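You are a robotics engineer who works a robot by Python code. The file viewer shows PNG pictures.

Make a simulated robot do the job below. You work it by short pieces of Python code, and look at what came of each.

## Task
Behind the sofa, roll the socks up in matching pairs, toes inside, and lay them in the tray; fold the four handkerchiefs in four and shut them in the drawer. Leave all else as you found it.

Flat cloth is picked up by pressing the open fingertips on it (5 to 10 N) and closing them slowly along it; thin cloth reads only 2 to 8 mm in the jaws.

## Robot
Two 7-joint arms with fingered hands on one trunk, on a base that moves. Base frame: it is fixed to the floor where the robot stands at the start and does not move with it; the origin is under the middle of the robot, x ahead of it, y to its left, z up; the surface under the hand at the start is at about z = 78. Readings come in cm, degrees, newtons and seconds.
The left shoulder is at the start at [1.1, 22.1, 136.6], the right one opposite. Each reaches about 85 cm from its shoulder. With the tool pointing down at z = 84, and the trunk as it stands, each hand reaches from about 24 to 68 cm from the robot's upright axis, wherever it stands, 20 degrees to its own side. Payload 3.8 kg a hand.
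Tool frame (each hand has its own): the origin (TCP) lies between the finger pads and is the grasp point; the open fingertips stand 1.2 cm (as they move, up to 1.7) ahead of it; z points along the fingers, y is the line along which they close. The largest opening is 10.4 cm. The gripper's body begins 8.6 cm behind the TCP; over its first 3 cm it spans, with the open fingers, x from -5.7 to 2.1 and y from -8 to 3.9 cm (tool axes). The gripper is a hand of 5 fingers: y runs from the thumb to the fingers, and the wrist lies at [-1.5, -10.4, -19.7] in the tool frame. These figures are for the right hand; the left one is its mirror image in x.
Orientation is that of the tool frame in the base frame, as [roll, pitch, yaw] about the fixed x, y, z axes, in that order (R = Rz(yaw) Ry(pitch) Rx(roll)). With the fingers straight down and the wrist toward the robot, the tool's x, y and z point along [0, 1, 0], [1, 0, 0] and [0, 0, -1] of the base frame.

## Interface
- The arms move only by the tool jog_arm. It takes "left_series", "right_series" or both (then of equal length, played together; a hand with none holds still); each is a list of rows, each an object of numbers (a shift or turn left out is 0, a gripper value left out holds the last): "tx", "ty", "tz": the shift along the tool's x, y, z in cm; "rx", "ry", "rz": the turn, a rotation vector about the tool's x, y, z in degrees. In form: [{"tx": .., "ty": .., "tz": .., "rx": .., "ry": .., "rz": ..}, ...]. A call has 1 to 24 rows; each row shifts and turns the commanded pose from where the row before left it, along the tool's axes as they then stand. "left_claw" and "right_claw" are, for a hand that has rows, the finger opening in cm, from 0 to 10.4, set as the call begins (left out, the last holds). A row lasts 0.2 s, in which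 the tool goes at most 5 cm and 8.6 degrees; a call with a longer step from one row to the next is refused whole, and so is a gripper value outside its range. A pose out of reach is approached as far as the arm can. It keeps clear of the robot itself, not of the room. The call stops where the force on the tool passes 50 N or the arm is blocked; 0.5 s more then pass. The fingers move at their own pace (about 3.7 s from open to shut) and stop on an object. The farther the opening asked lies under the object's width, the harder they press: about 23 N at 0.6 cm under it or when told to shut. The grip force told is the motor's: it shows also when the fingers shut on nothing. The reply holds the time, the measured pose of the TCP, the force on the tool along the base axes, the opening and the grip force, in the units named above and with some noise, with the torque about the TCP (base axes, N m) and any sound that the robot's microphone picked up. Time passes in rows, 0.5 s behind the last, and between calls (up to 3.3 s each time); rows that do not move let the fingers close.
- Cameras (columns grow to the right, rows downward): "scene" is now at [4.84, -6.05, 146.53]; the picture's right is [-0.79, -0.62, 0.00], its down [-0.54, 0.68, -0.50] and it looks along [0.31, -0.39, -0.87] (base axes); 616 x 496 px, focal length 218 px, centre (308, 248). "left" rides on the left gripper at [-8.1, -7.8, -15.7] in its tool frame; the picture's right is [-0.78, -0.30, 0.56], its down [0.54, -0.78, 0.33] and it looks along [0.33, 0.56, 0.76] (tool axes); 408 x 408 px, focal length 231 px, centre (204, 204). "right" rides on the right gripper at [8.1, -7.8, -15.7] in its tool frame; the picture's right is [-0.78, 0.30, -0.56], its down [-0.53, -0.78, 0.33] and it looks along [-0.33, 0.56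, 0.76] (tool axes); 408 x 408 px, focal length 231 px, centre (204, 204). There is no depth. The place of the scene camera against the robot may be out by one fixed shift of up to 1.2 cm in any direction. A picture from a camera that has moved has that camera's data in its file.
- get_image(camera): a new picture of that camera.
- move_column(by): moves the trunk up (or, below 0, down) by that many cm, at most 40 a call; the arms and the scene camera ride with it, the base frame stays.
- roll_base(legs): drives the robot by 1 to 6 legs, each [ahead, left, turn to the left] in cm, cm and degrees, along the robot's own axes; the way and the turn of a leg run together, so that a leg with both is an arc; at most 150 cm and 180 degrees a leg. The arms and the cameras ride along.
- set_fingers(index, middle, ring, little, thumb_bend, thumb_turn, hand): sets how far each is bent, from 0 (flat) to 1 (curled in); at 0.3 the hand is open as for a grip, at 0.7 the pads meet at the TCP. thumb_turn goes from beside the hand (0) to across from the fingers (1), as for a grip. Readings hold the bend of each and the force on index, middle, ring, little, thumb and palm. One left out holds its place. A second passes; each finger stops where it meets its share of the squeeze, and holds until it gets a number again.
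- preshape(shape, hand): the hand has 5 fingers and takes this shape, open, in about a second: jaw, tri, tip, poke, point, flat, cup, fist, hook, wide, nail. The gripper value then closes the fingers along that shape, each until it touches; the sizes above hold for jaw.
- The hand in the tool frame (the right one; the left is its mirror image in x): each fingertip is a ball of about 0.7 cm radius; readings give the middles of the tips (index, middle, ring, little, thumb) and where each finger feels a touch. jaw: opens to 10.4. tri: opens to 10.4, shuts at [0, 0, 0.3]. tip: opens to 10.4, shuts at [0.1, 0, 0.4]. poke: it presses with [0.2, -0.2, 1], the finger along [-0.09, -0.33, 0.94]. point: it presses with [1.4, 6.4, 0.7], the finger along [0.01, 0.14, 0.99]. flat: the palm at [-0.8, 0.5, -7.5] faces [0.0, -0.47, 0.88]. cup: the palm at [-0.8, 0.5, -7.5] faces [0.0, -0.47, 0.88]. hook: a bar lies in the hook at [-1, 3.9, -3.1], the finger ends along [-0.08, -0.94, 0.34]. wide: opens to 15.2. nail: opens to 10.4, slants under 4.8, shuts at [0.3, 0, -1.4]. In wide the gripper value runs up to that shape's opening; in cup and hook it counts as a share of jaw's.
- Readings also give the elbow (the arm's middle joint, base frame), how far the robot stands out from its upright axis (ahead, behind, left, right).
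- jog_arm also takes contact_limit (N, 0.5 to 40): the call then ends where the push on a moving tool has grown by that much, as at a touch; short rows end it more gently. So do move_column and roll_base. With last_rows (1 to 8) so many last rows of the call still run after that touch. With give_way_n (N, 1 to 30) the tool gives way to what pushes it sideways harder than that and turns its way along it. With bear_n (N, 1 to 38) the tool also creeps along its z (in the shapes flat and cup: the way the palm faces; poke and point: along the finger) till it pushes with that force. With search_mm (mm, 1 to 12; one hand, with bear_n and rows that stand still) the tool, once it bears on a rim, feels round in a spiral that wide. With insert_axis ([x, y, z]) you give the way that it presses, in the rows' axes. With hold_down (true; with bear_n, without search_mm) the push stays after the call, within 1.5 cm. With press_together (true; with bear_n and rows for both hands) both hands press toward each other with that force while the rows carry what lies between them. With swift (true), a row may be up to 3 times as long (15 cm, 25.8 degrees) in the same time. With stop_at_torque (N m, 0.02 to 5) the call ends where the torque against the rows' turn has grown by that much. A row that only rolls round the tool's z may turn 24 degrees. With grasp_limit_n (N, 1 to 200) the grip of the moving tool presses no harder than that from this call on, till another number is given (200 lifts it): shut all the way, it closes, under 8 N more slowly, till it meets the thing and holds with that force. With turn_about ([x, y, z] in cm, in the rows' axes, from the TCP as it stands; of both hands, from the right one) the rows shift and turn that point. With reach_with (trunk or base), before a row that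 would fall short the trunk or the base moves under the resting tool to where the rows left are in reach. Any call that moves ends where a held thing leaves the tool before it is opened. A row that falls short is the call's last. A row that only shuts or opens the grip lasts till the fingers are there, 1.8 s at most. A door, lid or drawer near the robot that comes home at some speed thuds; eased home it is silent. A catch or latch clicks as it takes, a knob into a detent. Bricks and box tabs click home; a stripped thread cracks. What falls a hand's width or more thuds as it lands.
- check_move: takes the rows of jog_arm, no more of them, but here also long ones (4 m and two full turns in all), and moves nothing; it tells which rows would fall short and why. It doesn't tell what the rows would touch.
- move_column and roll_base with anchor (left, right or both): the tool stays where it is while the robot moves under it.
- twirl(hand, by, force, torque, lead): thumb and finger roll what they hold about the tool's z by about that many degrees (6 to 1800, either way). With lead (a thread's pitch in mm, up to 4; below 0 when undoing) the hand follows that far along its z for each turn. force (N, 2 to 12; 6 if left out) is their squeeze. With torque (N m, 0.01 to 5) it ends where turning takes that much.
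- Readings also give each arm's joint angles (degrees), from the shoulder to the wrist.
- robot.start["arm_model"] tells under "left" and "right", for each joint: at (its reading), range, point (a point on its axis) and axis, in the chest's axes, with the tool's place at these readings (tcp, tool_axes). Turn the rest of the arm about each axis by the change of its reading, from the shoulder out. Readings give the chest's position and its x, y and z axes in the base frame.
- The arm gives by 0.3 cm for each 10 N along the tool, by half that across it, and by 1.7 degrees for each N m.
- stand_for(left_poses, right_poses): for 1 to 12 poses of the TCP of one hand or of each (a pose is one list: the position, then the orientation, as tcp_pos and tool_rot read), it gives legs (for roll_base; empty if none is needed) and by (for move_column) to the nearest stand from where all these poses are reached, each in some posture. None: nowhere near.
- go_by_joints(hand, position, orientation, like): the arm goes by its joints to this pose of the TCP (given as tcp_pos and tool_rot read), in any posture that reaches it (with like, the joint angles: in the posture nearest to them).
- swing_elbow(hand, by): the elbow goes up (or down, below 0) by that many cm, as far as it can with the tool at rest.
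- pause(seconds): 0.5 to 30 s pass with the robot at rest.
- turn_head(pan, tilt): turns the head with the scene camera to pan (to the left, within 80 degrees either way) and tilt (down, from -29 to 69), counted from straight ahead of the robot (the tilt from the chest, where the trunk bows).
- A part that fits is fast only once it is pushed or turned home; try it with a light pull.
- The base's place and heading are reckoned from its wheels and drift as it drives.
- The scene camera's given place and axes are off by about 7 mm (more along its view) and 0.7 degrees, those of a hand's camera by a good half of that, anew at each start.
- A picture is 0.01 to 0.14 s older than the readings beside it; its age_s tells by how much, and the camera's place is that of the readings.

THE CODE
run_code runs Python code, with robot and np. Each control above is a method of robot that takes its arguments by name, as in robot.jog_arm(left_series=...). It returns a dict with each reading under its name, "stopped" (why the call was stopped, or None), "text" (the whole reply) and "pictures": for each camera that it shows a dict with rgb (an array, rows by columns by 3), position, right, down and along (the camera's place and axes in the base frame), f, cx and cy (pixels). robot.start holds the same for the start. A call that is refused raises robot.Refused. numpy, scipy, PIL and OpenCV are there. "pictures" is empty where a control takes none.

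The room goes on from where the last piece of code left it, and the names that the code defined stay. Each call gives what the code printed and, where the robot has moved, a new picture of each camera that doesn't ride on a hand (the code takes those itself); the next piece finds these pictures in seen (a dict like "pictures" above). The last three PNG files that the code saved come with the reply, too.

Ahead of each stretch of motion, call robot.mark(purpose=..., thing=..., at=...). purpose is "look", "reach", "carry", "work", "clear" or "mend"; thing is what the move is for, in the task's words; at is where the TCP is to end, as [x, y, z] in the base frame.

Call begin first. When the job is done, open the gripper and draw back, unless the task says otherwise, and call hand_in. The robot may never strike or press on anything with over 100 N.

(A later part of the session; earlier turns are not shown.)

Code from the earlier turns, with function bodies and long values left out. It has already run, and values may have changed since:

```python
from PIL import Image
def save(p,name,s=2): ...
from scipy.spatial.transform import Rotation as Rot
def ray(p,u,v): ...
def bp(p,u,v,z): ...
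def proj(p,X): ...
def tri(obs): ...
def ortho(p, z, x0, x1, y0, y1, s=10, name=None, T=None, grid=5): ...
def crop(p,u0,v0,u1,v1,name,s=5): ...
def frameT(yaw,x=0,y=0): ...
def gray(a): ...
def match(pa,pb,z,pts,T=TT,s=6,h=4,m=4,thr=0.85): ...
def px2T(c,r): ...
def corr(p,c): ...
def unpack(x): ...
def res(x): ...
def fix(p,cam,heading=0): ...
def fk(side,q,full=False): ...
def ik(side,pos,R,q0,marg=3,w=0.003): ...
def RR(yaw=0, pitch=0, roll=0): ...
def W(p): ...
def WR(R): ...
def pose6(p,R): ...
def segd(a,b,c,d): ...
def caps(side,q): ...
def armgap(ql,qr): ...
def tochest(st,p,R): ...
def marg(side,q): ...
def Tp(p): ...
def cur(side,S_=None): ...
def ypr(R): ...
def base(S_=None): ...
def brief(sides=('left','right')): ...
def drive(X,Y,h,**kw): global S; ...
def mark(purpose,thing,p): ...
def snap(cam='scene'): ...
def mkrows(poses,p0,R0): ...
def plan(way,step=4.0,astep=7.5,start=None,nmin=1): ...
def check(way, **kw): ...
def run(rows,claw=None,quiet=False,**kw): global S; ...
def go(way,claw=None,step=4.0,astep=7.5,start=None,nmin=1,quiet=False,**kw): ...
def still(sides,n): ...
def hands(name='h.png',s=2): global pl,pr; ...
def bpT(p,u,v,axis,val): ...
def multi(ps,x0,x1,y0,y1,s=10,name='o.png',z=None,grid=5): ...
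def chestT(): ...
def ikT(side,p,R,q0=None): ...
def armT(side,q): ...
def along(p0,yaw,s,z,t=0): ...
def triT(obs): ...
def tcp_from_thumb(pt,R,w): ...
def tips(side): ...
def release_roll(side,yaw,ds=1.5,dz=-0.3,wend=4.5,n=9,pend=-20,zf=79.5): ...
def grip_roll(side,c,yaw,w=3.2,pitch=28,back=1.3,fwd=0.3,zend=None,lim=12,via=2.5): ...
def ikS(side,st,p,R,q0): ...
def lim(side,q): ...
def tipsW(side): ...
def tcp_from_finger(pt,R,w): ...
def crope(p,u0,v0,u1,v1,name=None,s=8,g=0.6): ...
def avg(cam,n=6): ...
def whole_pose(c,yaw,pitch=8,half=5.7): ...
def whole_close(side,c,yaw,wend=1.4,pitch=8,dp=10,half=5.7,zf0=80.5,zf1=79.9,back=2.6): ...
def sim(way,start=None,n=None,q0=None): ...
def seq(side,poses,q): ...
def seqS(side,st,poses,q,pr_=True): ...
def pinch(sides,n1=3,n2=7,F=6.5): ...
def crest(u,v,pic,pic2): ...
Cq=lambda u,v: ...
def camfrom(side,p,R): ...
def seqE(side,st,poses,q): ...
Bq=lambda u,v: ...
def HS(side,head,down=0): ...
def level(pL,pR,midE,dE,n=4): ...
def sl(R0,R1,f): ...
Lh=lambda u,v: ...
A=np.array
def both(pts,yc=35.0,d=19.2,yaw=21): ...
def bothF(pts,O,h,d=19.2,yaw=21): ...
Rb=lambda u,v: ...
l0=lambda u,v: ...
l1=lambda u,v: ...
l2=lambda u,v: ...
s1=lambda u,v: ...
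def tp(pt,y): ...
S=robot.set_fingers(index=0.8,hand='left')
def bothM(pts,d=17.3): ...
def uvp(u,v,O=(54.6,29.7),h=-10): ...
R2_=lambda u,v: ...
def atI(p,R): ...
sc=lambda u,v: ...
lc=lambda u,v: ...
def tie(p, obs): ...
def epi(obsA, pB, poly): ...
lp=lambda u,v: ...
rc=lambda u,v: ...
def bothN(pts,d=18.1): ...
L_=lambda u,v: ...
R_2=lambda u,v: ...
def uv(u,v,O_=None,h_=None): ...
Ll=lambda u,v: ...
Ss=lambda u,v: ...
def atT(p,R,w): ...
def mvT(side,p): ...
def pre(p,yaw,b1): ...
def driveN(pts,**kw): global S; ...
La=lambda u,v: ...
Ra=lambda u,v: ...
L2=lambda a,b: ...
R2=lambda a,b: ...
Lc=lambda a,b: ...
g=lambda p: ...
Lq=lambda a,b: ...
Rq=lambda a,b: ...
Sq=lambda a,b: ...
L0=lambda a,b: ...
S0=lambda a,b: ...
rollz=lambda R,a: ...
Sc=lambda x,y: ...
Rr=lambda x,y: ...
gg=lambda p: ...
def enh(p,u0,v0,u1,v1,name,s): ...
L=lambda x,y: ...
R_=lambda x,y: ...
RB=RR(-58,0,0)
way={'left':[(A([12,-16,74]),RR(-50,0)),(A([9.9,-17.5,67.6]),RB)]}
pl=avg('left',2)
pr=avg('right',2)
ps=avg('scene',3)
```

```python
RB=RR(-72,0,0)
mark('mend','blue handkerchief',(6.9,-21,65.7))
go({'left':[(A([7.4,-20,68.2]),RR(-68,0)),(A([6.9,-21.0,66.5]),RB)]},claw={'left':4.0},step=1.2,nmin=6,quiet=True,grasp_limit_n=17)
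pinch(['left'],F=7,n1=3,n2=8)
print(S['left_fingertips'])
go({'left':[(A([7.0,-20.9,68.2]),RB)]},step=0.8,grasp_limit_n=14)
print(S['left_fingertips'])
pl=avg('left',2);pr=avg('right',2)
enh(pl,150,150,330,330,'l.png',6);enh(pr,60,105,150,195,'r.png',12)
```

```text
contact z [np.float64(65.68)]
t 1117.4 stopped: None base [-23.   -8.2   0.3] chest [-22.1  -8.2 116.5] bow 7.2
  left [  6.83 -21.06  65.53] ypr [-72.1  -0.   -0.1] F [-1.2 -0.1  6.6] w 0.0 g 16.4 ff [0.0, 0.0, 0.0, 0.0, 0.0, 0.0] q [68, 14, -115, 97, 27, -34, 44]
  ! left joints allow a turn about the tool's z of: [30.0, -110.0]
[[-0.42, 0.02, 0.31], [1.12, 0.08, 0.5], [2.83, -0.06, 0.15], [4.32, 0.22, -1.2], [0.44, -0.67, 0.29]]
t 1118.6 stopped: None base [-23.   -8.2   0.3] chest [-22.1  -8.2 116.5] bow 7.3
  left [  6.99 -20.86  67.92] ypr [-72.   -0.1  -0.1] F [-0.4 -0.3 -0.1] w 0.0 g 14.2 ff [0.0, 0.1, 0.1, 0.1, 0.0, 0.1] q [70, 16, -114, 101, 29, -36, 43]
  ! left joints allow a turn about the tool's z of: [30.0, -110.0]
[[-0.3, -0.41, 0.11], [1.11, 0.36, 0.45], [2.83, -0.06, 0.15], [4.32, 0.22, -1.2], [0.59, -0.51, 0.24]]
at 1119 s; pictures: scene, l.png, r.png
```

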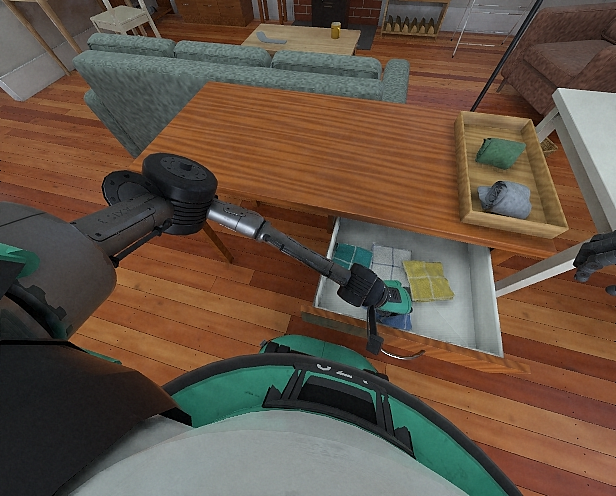

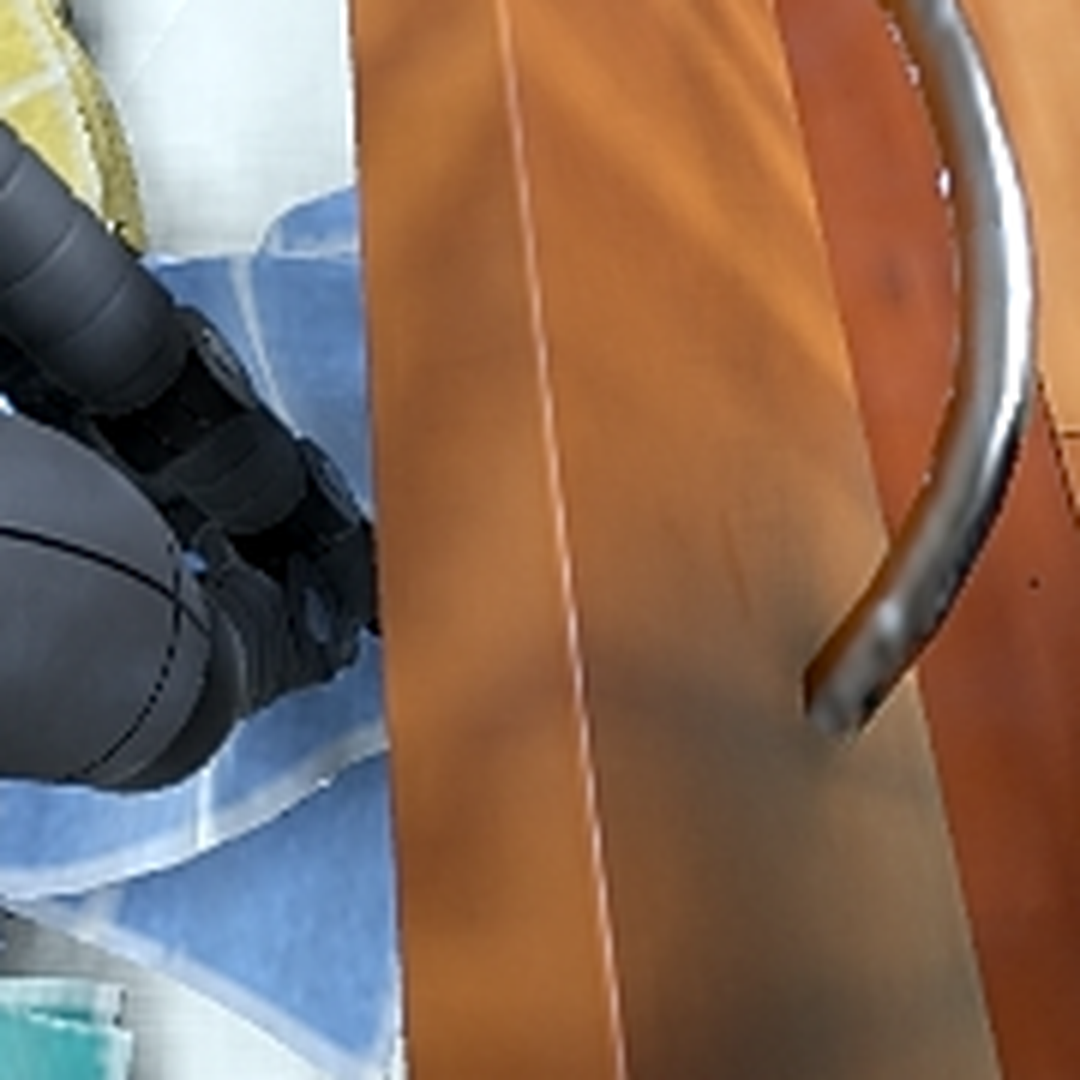

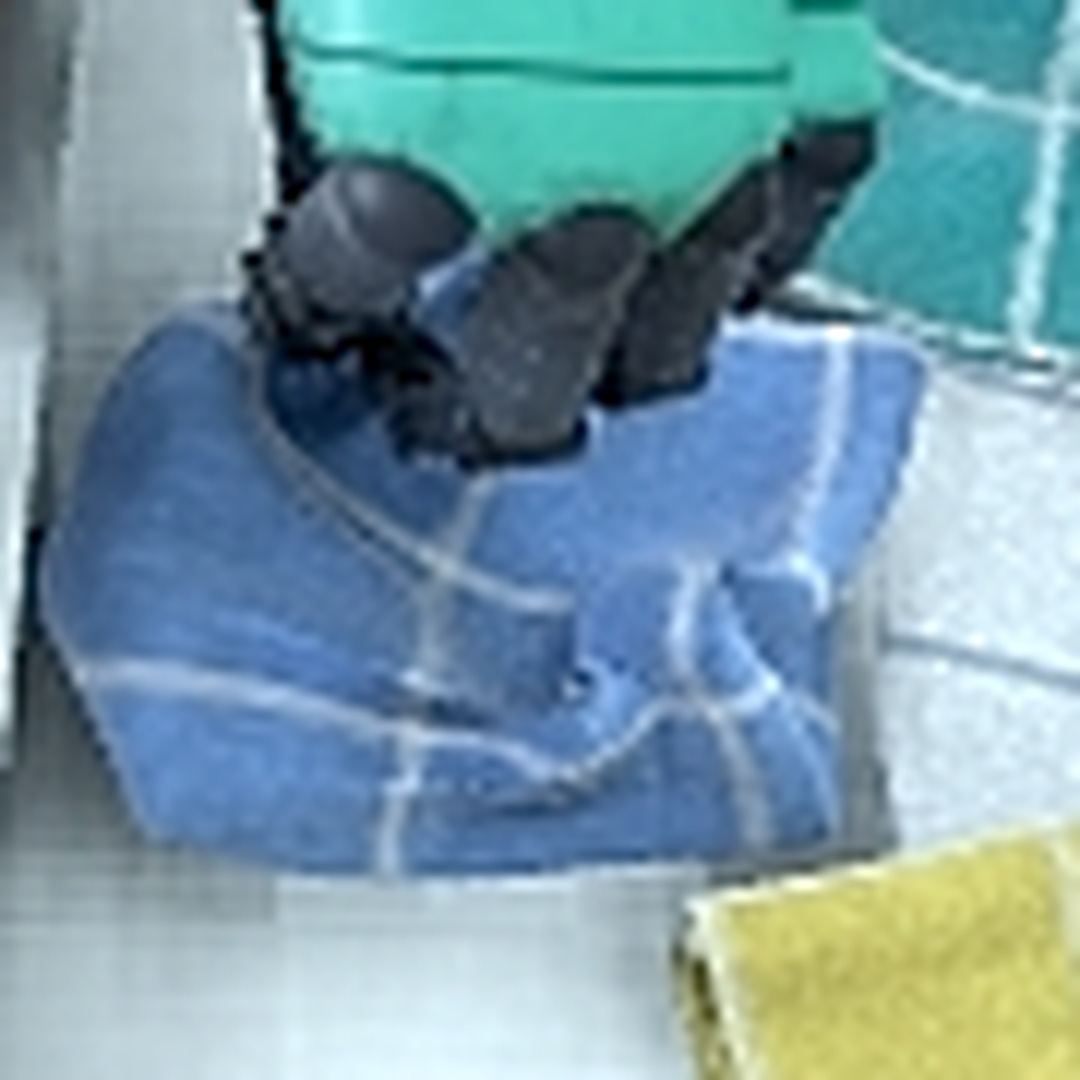

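```python
go({'left':[(A([7.6,-20.9,72.5]),RB)]},step=1.0)
print(S['left_fingertips'])
pl=avg('left',2);pr=avg('right',2)
enh(pl,130,150,330,350,'l.png',5);enh(pr,50,90,160,200,'r.png',10)
```

```text
t 1120.1 stopped: None base [-23.   -8.2   0.3] chest [-22.1  -8.3 116.6] bow 7.3
  left [  7.6  -20.9   72.54] ypr [-72.   -0.    0.4] F [-0.5 -0.4  0. ] w 0.0 g 14.6 ff [0.1, 0.0, 0.0, 0.0, 0.0, 0.1] q [76, 17, -113, 107, 34, -40, 43]
  ! left joints allow a turn about the tool's z of: [20.0, -110.0]
[[-0.3, -0.41, 0.11], [1.11, 0.36, 0.45], [2.83, -0.06, 0.15], [4.32, 0.22, -1.2], [0.59, -0.51, 0.24]]
at 1120 s; pictures: scene, l.png, r.png
```

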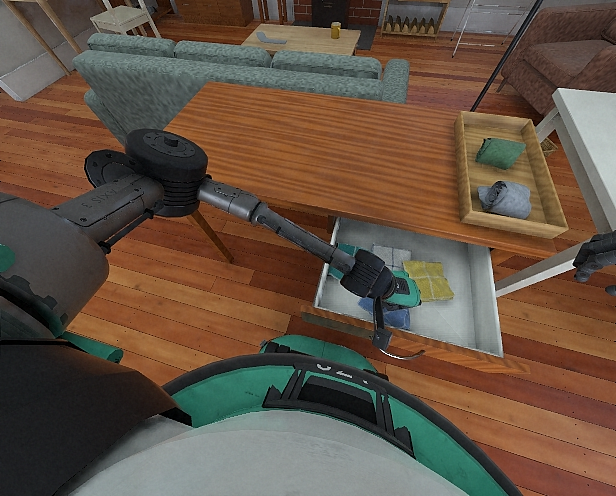

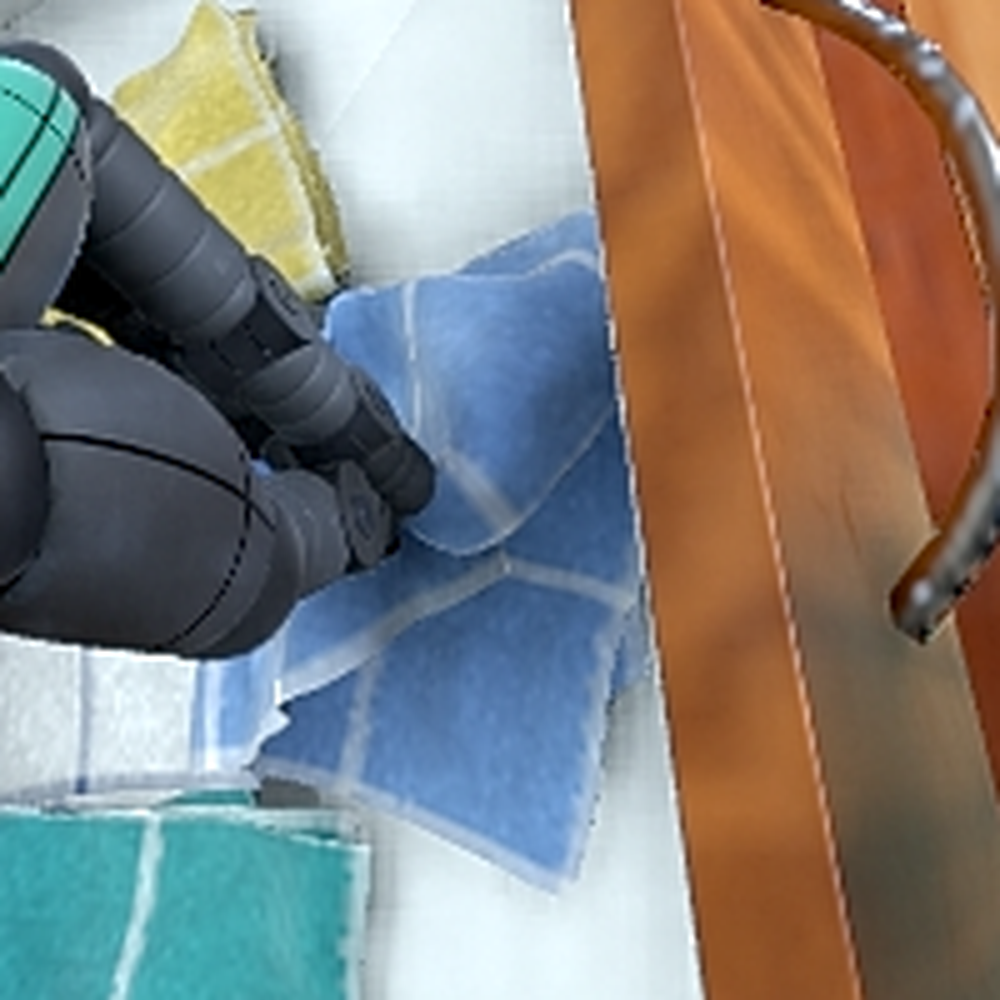

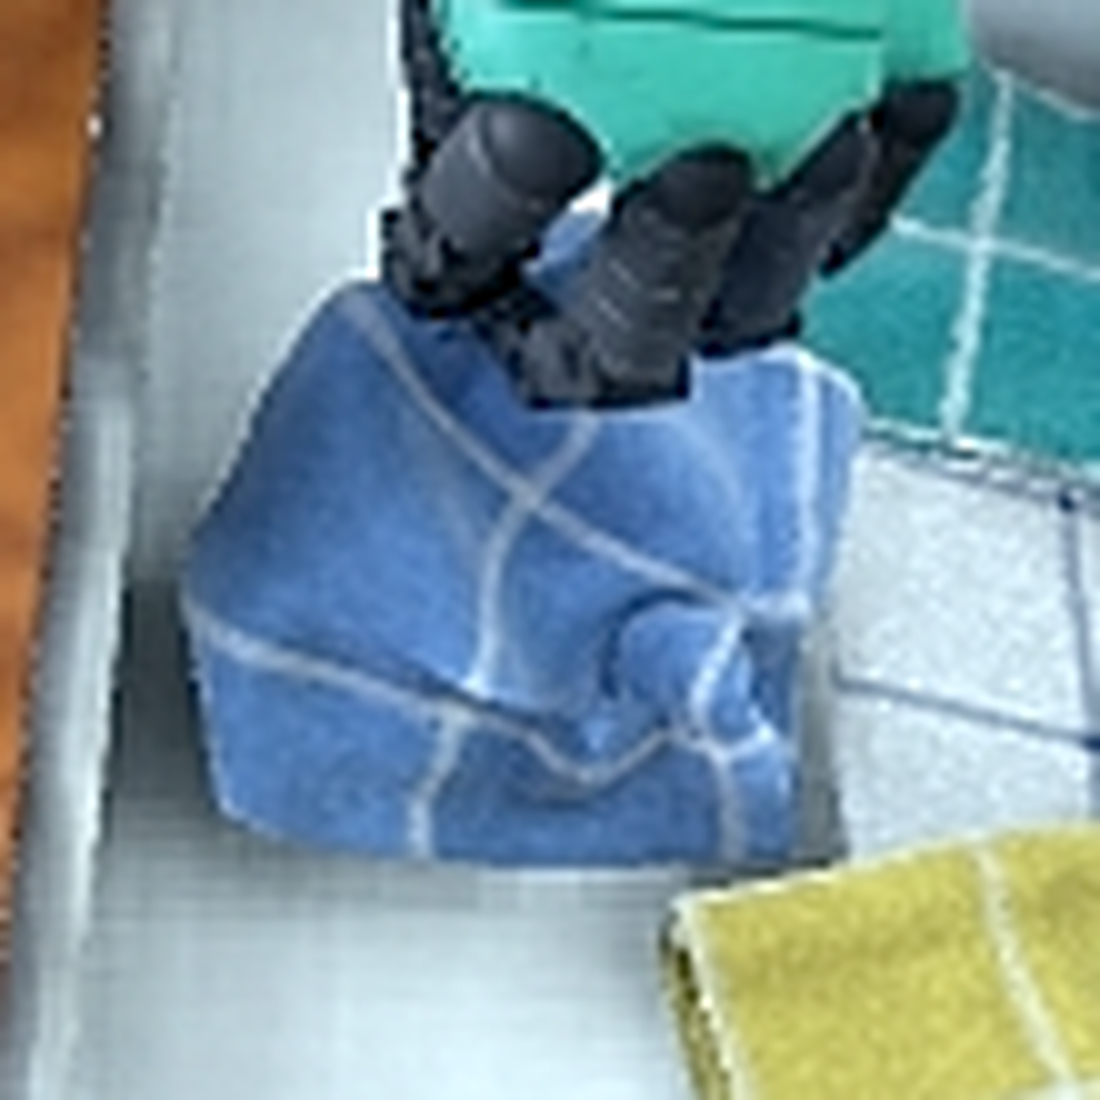

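```python
way={'left':[(A([8.5,-21,80]),RB),(A([9,-21,90]),RB),(A([10.5,-20.5,99]),RB)]}
w2={'left':[(A([15,-17,108]),RR(-66,2)),(A([24,-10,112.5]),RR(-60,4)),(A([30,-6,112.5]),RR(-56,4))]}
Q=sim({'left':way['left']+w2['left']},n=3)
mark('mend','blue handkerchief',(30,-6,112.5))
go(way,step=1.8)
print(S['left_fingertips'])
ps=snap('scene');hands()
```

```text
0 l [  8. -21.  76.] e0.0 33j4 [  81   18 -111  111   40  -42   42] gap 22.0
 3 l [  9. -21.  88.] e0.0 24j4 [  93   21 -102  120   57  -49   39] gap 16.9
 6 l [ 10. -21.  99.] e0.0 24j4 [103  23 -91 120  78 -56  31] gap 15.1
 9 l [ 15. -17. 108.] e0.0 28j4 [109  30 -82 116  91 -62  24] gap 21.2
12 l [ 24. -10. 112.] e0.0 39j4 [109  37 -78 105  97 -65  11] gap 31.7
14 l [ 30.  -6. 112.] e0.0 49j6 [108  38 -78  95  98 -66   3] gap 32.2
t 1123.5 stopped: None base [-23.   -8.2   0.3] chest [-22.   -8.2 116.5] bow 7.3
  left [ 10.58 -20.46  99.04] ypr [-71.9   0.2  -0.3] F [-0.5 -0.2 -0.3] w 0.0 g 13.8 ff [0.0, 0.0, 0.1, 0.0, 0.0, 0.1] q [105, 24, -91, 120, 79, -55, 31]
  ! left joints allow a turn about the tool's z of: [190.0, -160.0]
[[-0.34, -0.53, 0.15], [1.11, 0.36, 0.45], [2.83, -0.06, 0.15], [4.32, 0.22, -1.2], [0.59, -0.51, 0.24]]
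at 1126 s; pictures: scene, h.png
```

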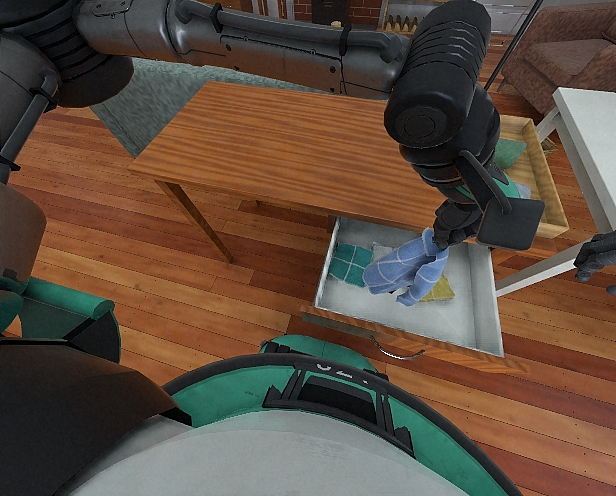

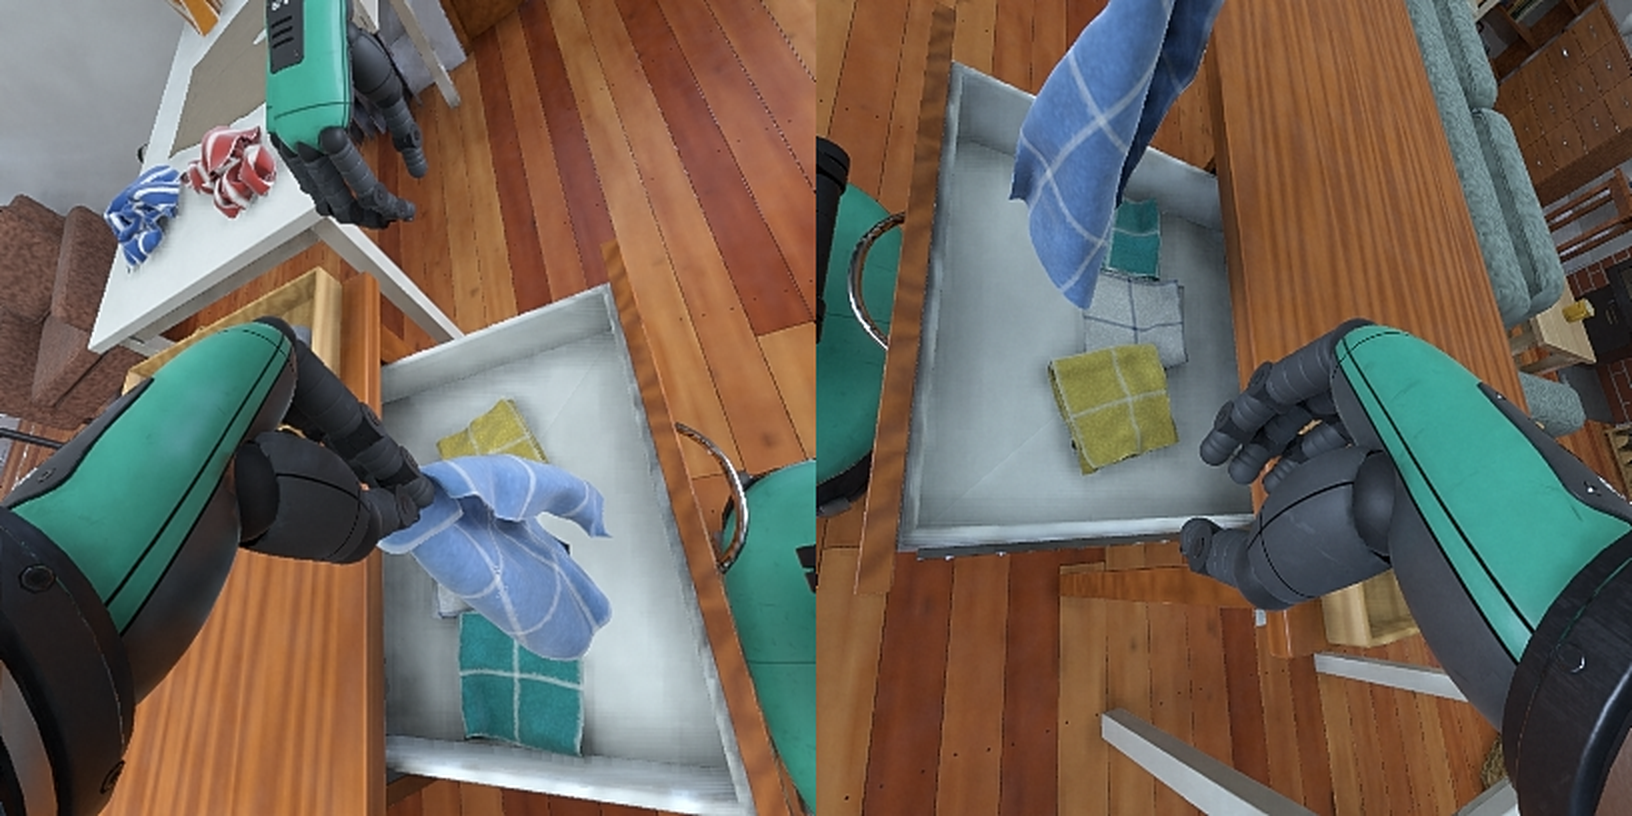

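```python
way={'left':[(A([15,-17,108]),RR(-66,2)),(A([25,-10,112.5]),RR(-60,4)),(A([32,-5,112.5]),RR(-56,4))],
     'right':[(A([15,-43,93.5]),sl(cur('right')[1],HS('right',92,12),0.2)),(A([22,-33,94]),sl(cur('right')[1],HS('right',92,12),0.62)),(A([29,-21,93]),HS('right',92,12))]}
Q=sim(way,n=3)
r=plan(way,6,12);print(robot.check_move(left_series=r['left'],right_series=r['right'])['text'][:120])
```

```text
0 l [ 12. -19. 103.] e0.0 25j4 [108  26 -87 119  85 -57  28] r [ 13. -45.  93.] e0.0 22j5 [ 35 111 -46 115 142 -51 -68] gap 17.1
 3 l [ 17. -15. 110.] e0.0 31j4 [111  32 -81 113  94 -62  21] r [ 17. -41.  94.] e0.0 17j5 [ 32 100 -42 107 147 -54 -53] gap 24.0
 6 l [ 23. -11. 112.] e0.0 39j4 [111  36 -80 105  98 -65  12] r [ 21. -35.  94.] e0.0 15j5 [ 32  88 -40 103 149 -50 -36] gap 25.3
 9 l [ 28.  -8. 112.] e0.0 46j4 [109  37 -79  98  99 -65   5] r [ 25. -29.  94.] e0.0 13j5 [ 33  77 -43 102 151 -39 -23] gap 24.2
12 l [ 32.  -5. 112.] e0.0 49j6 [108  37 -79  90 100 -66  -1] r [ 29. -21.  93.] e0.0 10j5 [ 34  63 -47 102 154 -23 -13] gap 22.2
12 l [ 32.  -5. 112.] e0.0 49j6 [108  37 -79  90 100 -66  -1] r [ 29. -21.  93.] e0.0 10j5 [ 34  63 -47 102 154 -23 -13] gap 22.2
every row is in reach
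left fingertips at the last pose, as now bent (base frame): [[28.0, -15.2, 112.4], [29.6, -15.7, 1
at 1126 s; pictures: scene
```

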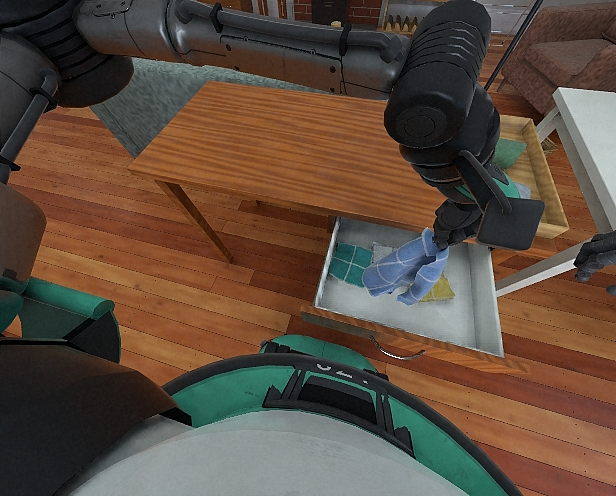

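```python
go(way,step=2.6,astep=6.5)
print(S['left_fingertips'])
ps=snap('scene');pl=snap('left');pr=snap('right')
im=Image.fromarray(np.hstack([g(pl)['rgb'],g(pr)['rgb']]).astype('uint8'));im.resize((im.width*2,im.height*2),Image.LANCZOS).save('h.png')
crop(g(ps),300,30,470,240,'s.png',5)
```

```text
t 1130.5 stopped: None base [-23.   -8.2   0.3] chest [-22.   -8.2 116.5] bow 7.3
  left [ 32.05  -5.04 112.52] ypr [-56.2   3.8   0.2] F [-0.3 -0.2 -0.2] w 0.0 g 13.6 ff [0.0, 0.0, 0.0, 0.1, 0.0, 0.0] q [109, 37, -80, 90, 101, -66, -2]
  right [ 28.97 -20.95  93.  ] ypr [ 2.3  0.1 77.9] F [ 0.2 -0.6  0.3] w 2.14 g 0.0 ff [0.0, 0.1, 0.1, 0.0, 0.1, 0.1] q [27, 59, -38, 102, 141, -25, -4]
  ! left joints allow a turn about the tool's z of: [80.0, -160.0]
  ! right joints allow a turn about the tool's z of: [170.0, -110.0]
[[-0.34, -0.53, 0.15], [1.11, 0.36, 0.45], [2.83, -0.06, 0.15], [4.32, 0.22, -1.2], [0.59, -0.51, 0.24]]
at 1133 s; pictures: scene, h.png, s.png
```

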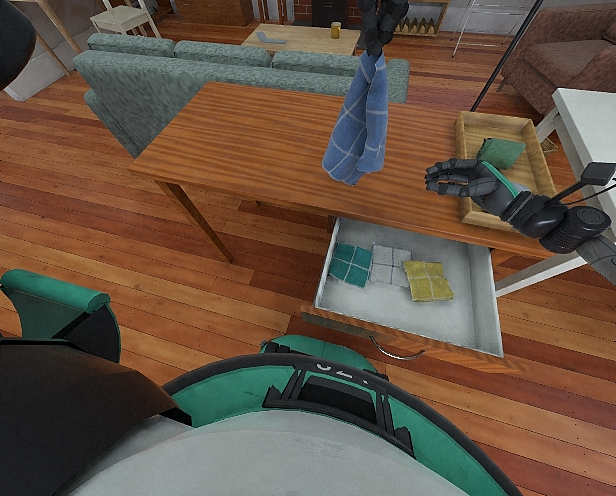

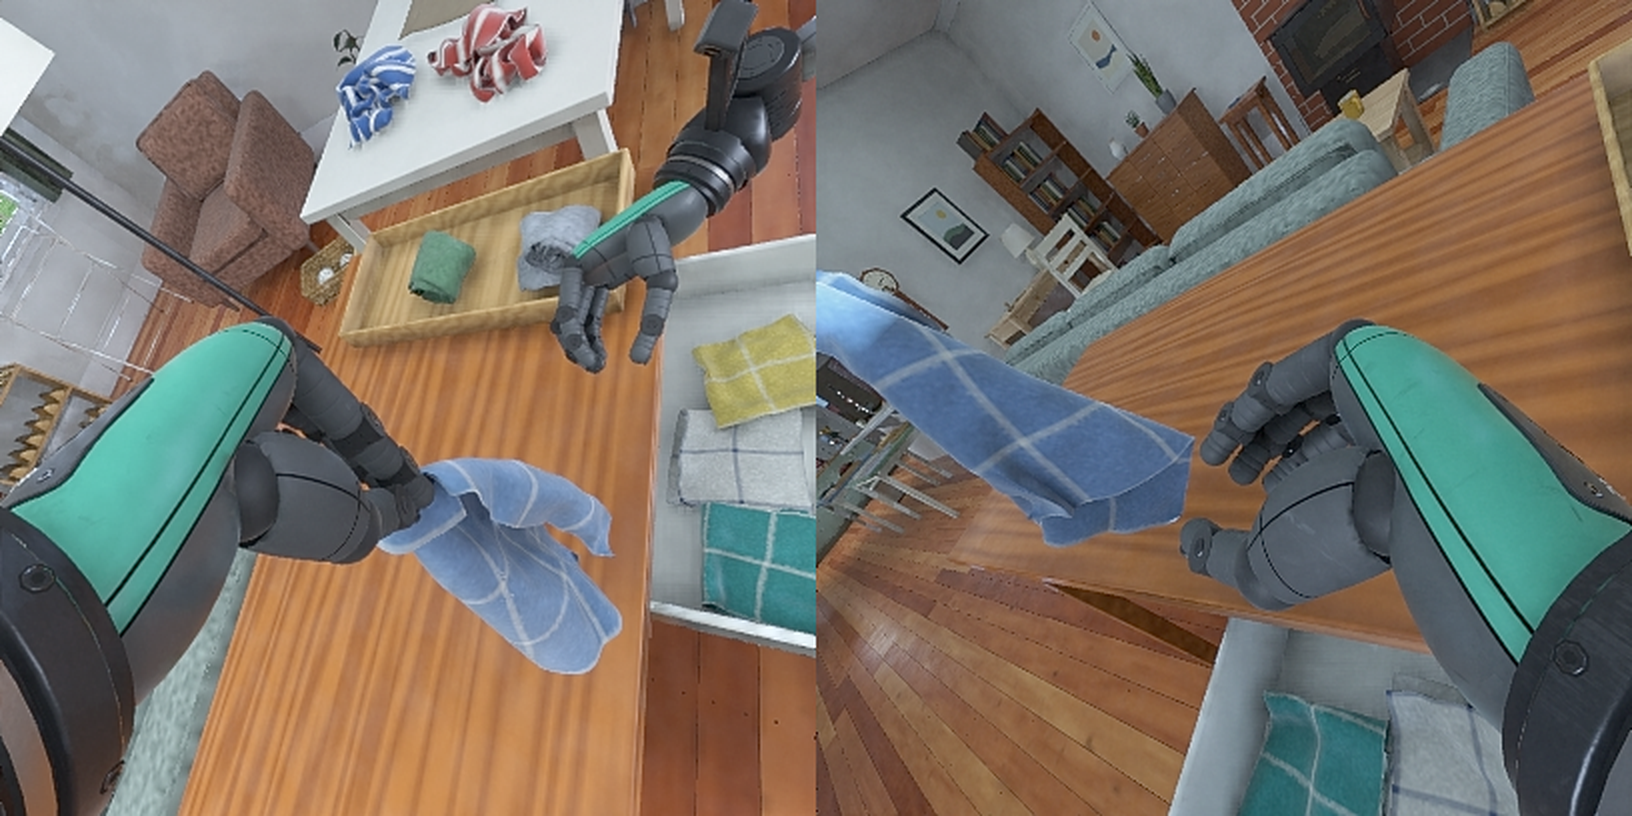

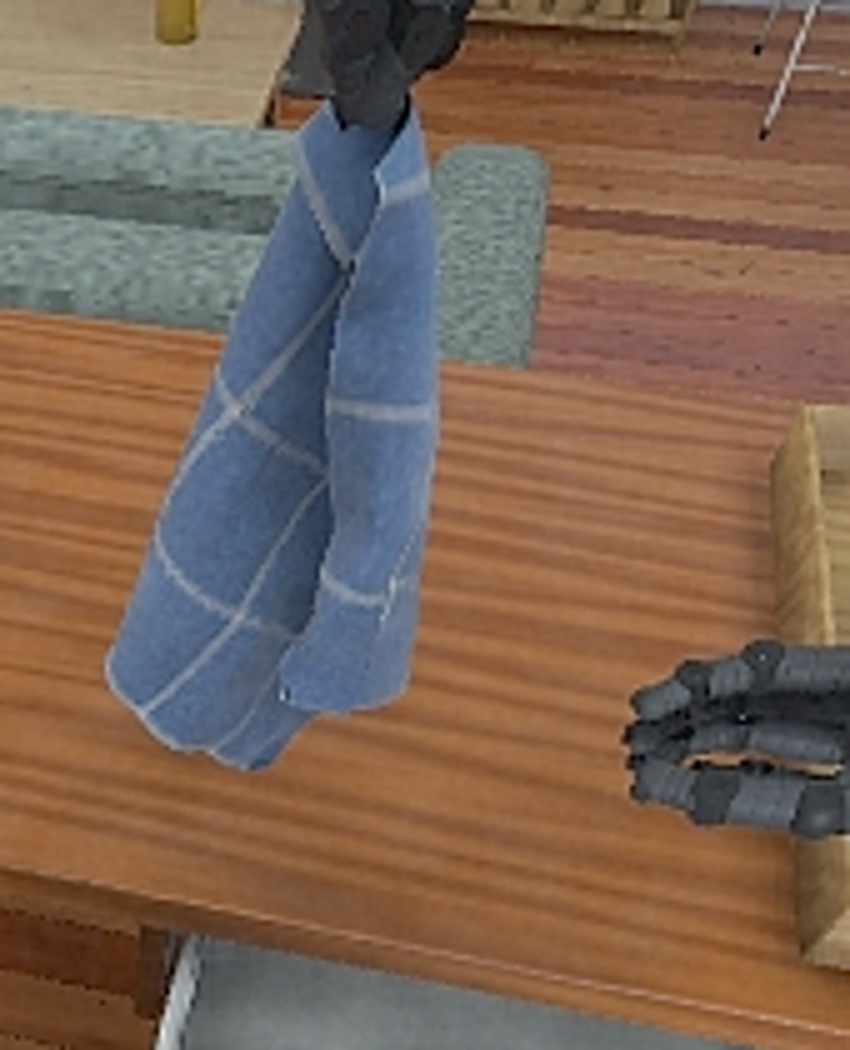

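```python
ps=snap('scene');pl=snap('left');pr=snap('right')
enh(pl,180,215,330,350,'l.png',8);enh(pr,0,125,210,295,'r.png',6);enh(ps,315,40,400,195,'s.png',8)
```

```text
at 1133 s; pictures: l.png, r.png, s.png
```

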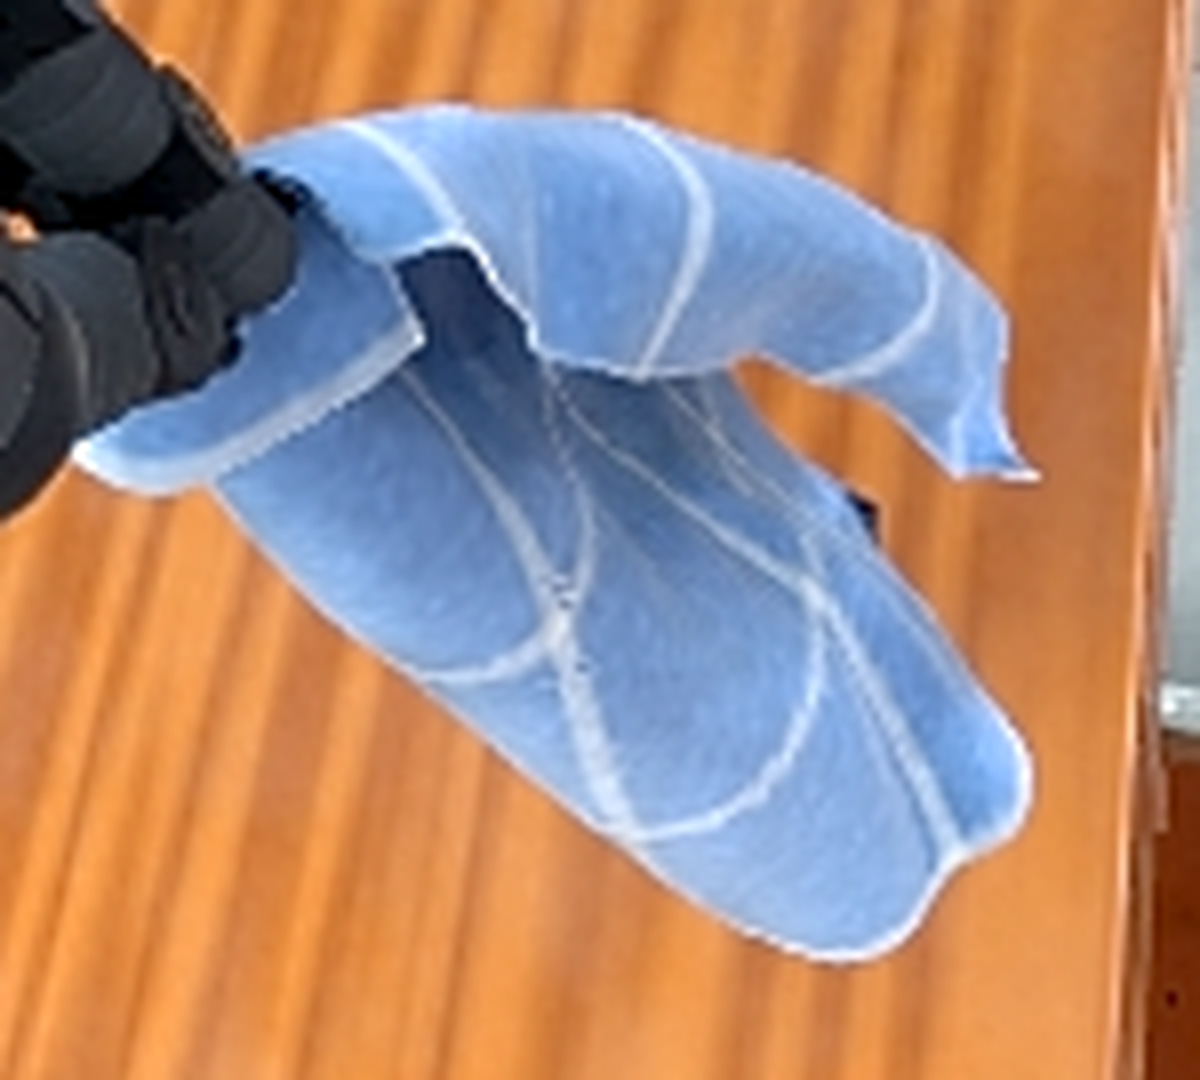

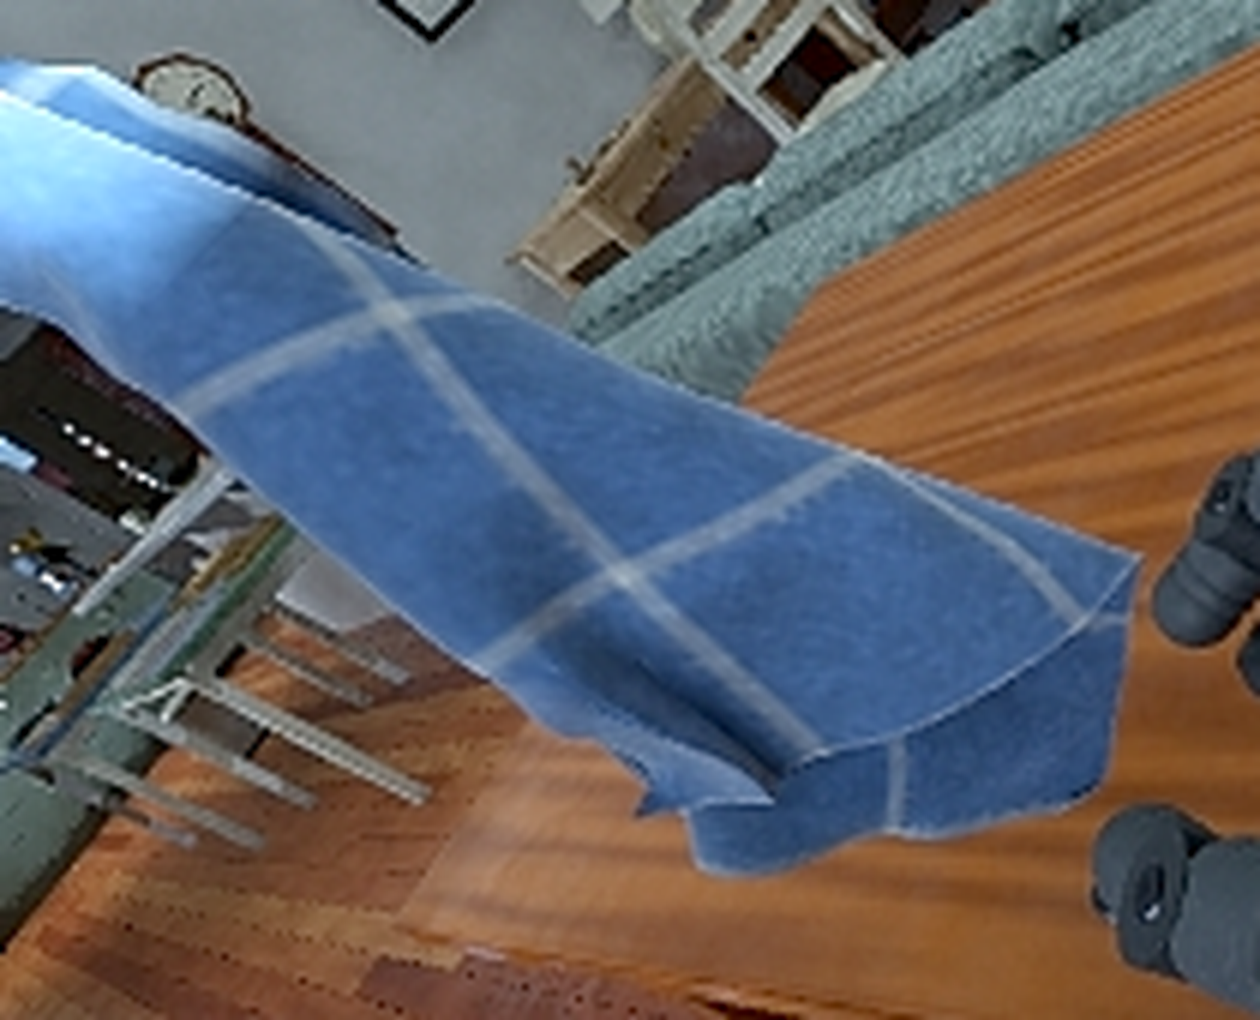

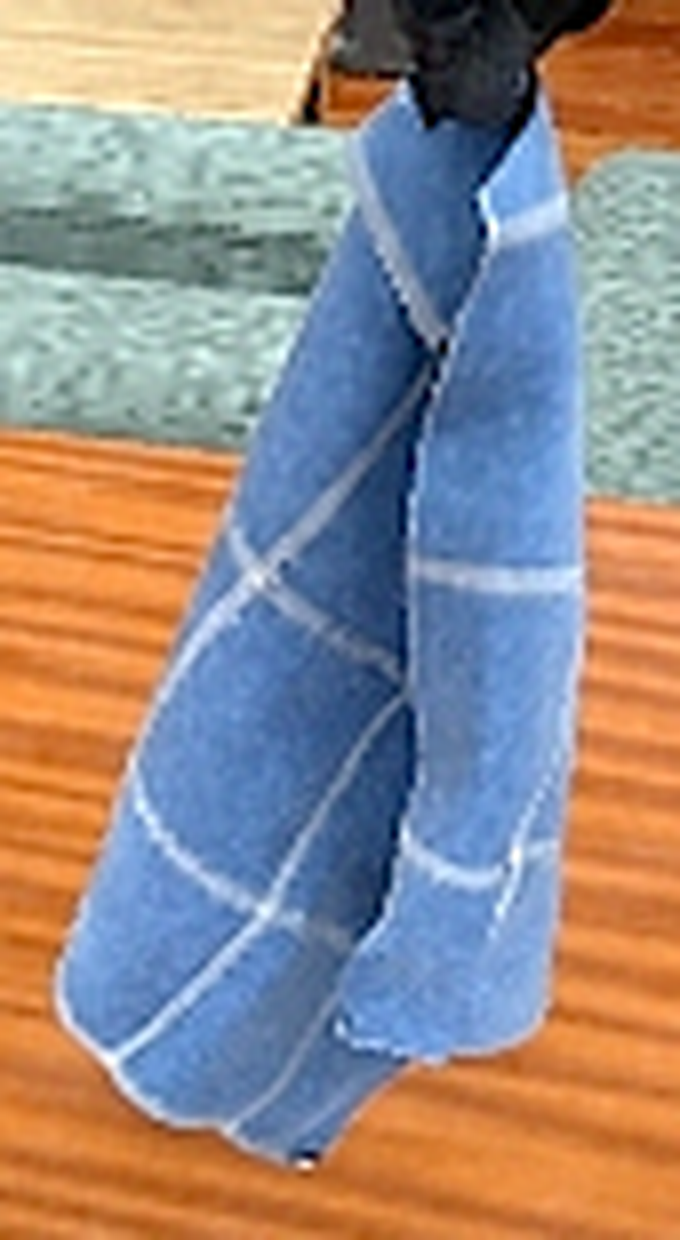

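```python
L=lambda x,y:(pl,180+x/8,215+y/8);R_=lambda x,y:(pr,x/6,125+y/6);Sc=lambda x,y:(ps,315+x/8,40+y/8)
F_={'U':[L(1040,477),R_(640,815),Sc(343,1032)],'h1_6':[L(462,240),Sc(492,240)],'h1_12':[L(645,378),R_(178,410),Sc(413,572)],'h1_18':[L(820,380),R_(478,668),Sc(405,835)],'h1_20':[L(890,405),R_(560,737),Sc(385,925)],'h1_22':[L(953,478),R_(640,775),Sc(338,985)],
'kink':[L(1003,380),R_(772,802),Sc(440,1058)],'h2_6':[L(985,330),R_(820,752),Sc(490,1048)],'c18_6':[L(935,262),R_(627,575),Sc(515,862)],'h2fold':[R_(1140,555),Sc(545,1010)],'bl':[L(850,962),R_(715,872),Sc(75,1020)],'b18':[L(950,858),R_(893,833),Sc(230,1130)],'low':[L(1030,780),R_(1095,790),Sc(305,1165)]}
for k,v in F_.items(): print(k,triT(v),triT(v[:2]) if len(v)>2 else '',triT(v[1:]) if len(v)>2 else '')
```

```text
U (array([27.7 , -5.86, 93.86]), np.float64(2.0)) (array([27.72, -6.05, 94.02]), np.float64(1.3)) (array([27.59, -5.67, 93.81]), np.float64(0.5))
h1_6 (array([ 30.  ,  -5.47, 110.2 ]), np.float64(2.6))  
h1_12 (array([ 29.95,  -5.16, 104.52]), np.float64(3.0)) (array([ 29.99,  -5.22, 104.76]), np.float64(1.7)) (array([ 29.73,  -5.09, 104.49]), np.float64(2.0))
h1_18 (array([29.2 , -6.23, 98.48]), np.float64(7.3)) (array([29.19, -6.32, 98.51]), np.float64(7.5)) (array([28.59, -6.14, 98.47]), np.float64(2.6))
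h1_20 (array([28.78, -6.27, 96.38]), np.float64(6.9)) (array([28.79, -6.41, 96.5 ]), np.float64(6.8)) (array([28.19, -6.15, 96.38]), np.float64(1.7))
h1_22 (array([28.71, -5.52, 94.31]), np.float64(3.3)) (array([28.7 , -5.73, 94.41]), np.float64(3.4)) (array([28.46, -5.31, 94.27]), np.float64(1.0))
kink (array([28.76, -8.06, 92.46]), np.float64(1.7)) (array([28.81, -7.81, 92.42]), np.float64(1.3)) (array([28.51, -8.34, 92.61]), np.float64(0.1))
h2_6 (array([29.46, -9.15, 92.44]), np.float64(3.3)) (array([29.55, -8.73, 92.36]), np.float64(1.6)) (array([29.39, -9.57, 92.64]), np.float64(1.4))
c18_6 (array([29.74, -8.93, 97.51]), np.float64(7.1)) (array([29.7 , -8.98, 97.38]), np.float64(7.1)) (array([30.44, -8.92, 97.45]), np.float64(1.3))
h2fold (array([ 36.28, -11.44,  88.71]), np.float64(2.6))  
bl (array([30.37,  2.19, 89.34]), np.float64(11.2)) (array([30.28,  2.48, 88.74]), np.float64(10.4)) (array([29.42,  1.75, 89.6 ]), np.float64(6.5))
b18 (array([31.07, -1.27, 86.16]), np.float64(12.0)) (array([31.4 ,  0.44, 85.1 ]), np.float64(1.9)) (array([30.68, -2.92, 86.86]), np.float64(0.8))
low (array([32.55, -3.67, 82.82]), np.float64(18.1)) (array([32.93, -1.74, 80.76]), np.float64(12.9)) (array([33.67, -5.3 , 83.15]), np.float64(1.5))
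at 1133 s; pictures: none, as the robot has not moved
```

```python
rot=100;ax=A([32,-5,0]);Rz=Rot.from_euler('z',rot,degrees=True)
G0=ax+Rz.apply(A([29,-7.4,94.6])-ax);Rg=HS('right',-41+rot,4);z_=Rg[:,2];print(G0.round(1))
way={'left':[(A([32,-5,112.5]),RR(-56+rot*f,4)) for f in (0.5,1)],'right':[(A([28.5,-20,94]),HS('right',76,8)),(G0-8*z_+A([0.8,-0.8,0]),Rg)]}
Q=sim(way,n=3)
r=plan(way,6,12);print(robot.check_move(left_series=r['left'],right_series=r['right'])['text'][:120])
Q2=sim({'right':[(G0,Rg)]},start={'right':way['right'][-1]},q0=Q)
```

```text
[34.9 -7.5 94.6]
 0 l [ 32.  -5. 113.] e0.0 50j6 [111  38 -82  93  96 -65   9] r [ 29. -21.  93.] e0.0 22j5 [ 24  60 -36 104 142 -22  -4] gap 22.1
 3 l [ 32.  -5. 113.] e0.0 45j4 [116  37 -87  99  82 -69  39] r [ 29. -21.  94.] e0.0 21j5 [ 19  61 -34 110 143 -11  -5] gap 21.9
 6 l [ 32.  -5. 113.] e0.0 36j6 [120  32 -91 100  74 -79  64] r [ 29. -20.  94.] e0.0 21j5 [ 15  60 -33 115 143  -1  -5] gap 21.2
 9 l [ 32.  -5. 112.] e0.0 24j6 [122  24 -93  95  72 -91  84] r [ 29. -19.  94.] e0.0 21j5 [ 16  57 -37 118 143  12  -7] gap 19.7
12 l [ 32.  -5. 112.] e0.0 11j6 [ 123   15  -95   86   74 -104  101] r [ 31. -16.  95.] e0.0 19j5 [ 20  50 -42 119 145  24 -12] gap 17.4
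13 l [ 32.  -5. 112.] e0.0 8j6 [ 123   13  -96   82   75 -107  106] r [ 32. -15.  95.] e0.0 19j5 [ 22  47 -43 118 145  28 -13] gap 16.6
every row is in reach
left fingertips at the last pose, as now bent (base frame): [[28.1, -15.9, 112.4], [28.4, -14.3, 1
 0 r [ 33. -13.  95.] e0.0 19j5 [ 25  42 -46 115 145  29 -16] gap 15.5
 2 r [35. -8. 95.] e0.0 19j5 [ 31  32 -51 107 145  32 -20] gap 13.0
 2 r [35. -8. 95.] e0.0 19j5 [ 31  32 -51 107 145  32 -20] gap 13.0
at 1133 s; pictures: scene
```

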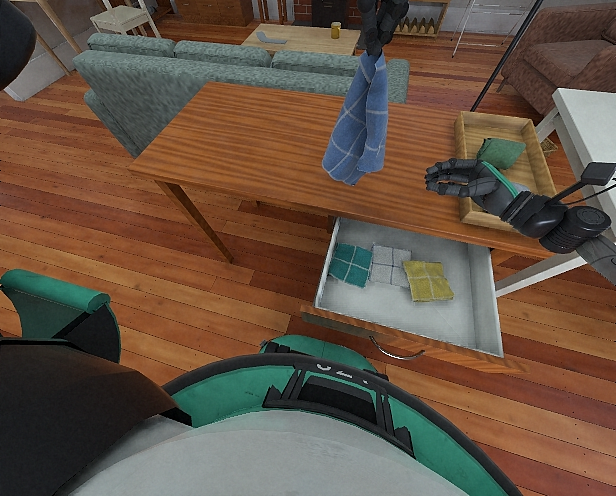

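```python
rot=90;Rz=Rot.from_euler('z',rot,degrees=True)
G0=ax+Rz.apply(A([29,-7.4,94.6])-ax);Rg=HS('right',-41+rot,4);z_=Rg[:,2];print(G0.round(1))
way={'left':[(A([32,-5,112.5]),RR(-56+rot*f,4)) for f in (0.5,1)],'right':[(A([28.5,-19,94]),HS('right',70,8)),(G0-7.5*z_+A([0.6,-0.6,0]),Rg)]}
mark('mend','blue handkerchief',G0)
go(way,claw={'right':3.3},step=2.5,astep=5.5)
print(S['left_fingertips'])
ps=snap('scene');pl=snap('left');pr=snap('right')
enh(pl,170,200,380,370,'l.png',6);enh(pr,0,110,250,340,'r.png',5);enh(ps,315,40,450,215,'s.png',7)
```

```text
[34.4 -8.  94.6]
t 1136.5 stopped: None base [-23.   -8.2   0.3] chest [-22.   -8.2 116.6] bow 7.2
  left [ 31.95  -4.98 112.55] ypr [33.8  4.1 -0.2] F [-0.4 -0.3  0. ] w 0.0 g 13.8 ff [0.0, 0.0, 0.1, 0.0, 0.1, 0.0] q [123, 17, -96, 88, 74, -101, 99]
  right [ 30.15 -14.3   95.18] ypr [-41.3  -0.2  86.2] F [ 0.7 -0.2  0.1] w 3.1 g 0.1 ff [0.1, 0.0, 0.1, 0.0, 0.0, 0.1] q [20, 42, -48, 122, 138, 45, -13]
  ! left joints allow a turn about the tool's z of: [170.0, -70.0]
  ! right joints allow a turn about the tool's z of: [20.0, -300.0]
[[-0.34, -0.53, 0.15], [1.06, 0.45, 0.61], [2.83, -0.06, 0.15], [4.32, 0.22, -1.2], [0.59, -0.51, 0.24]]
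at 1139 s; pictures: scene, l.png, r.png, s.png
```

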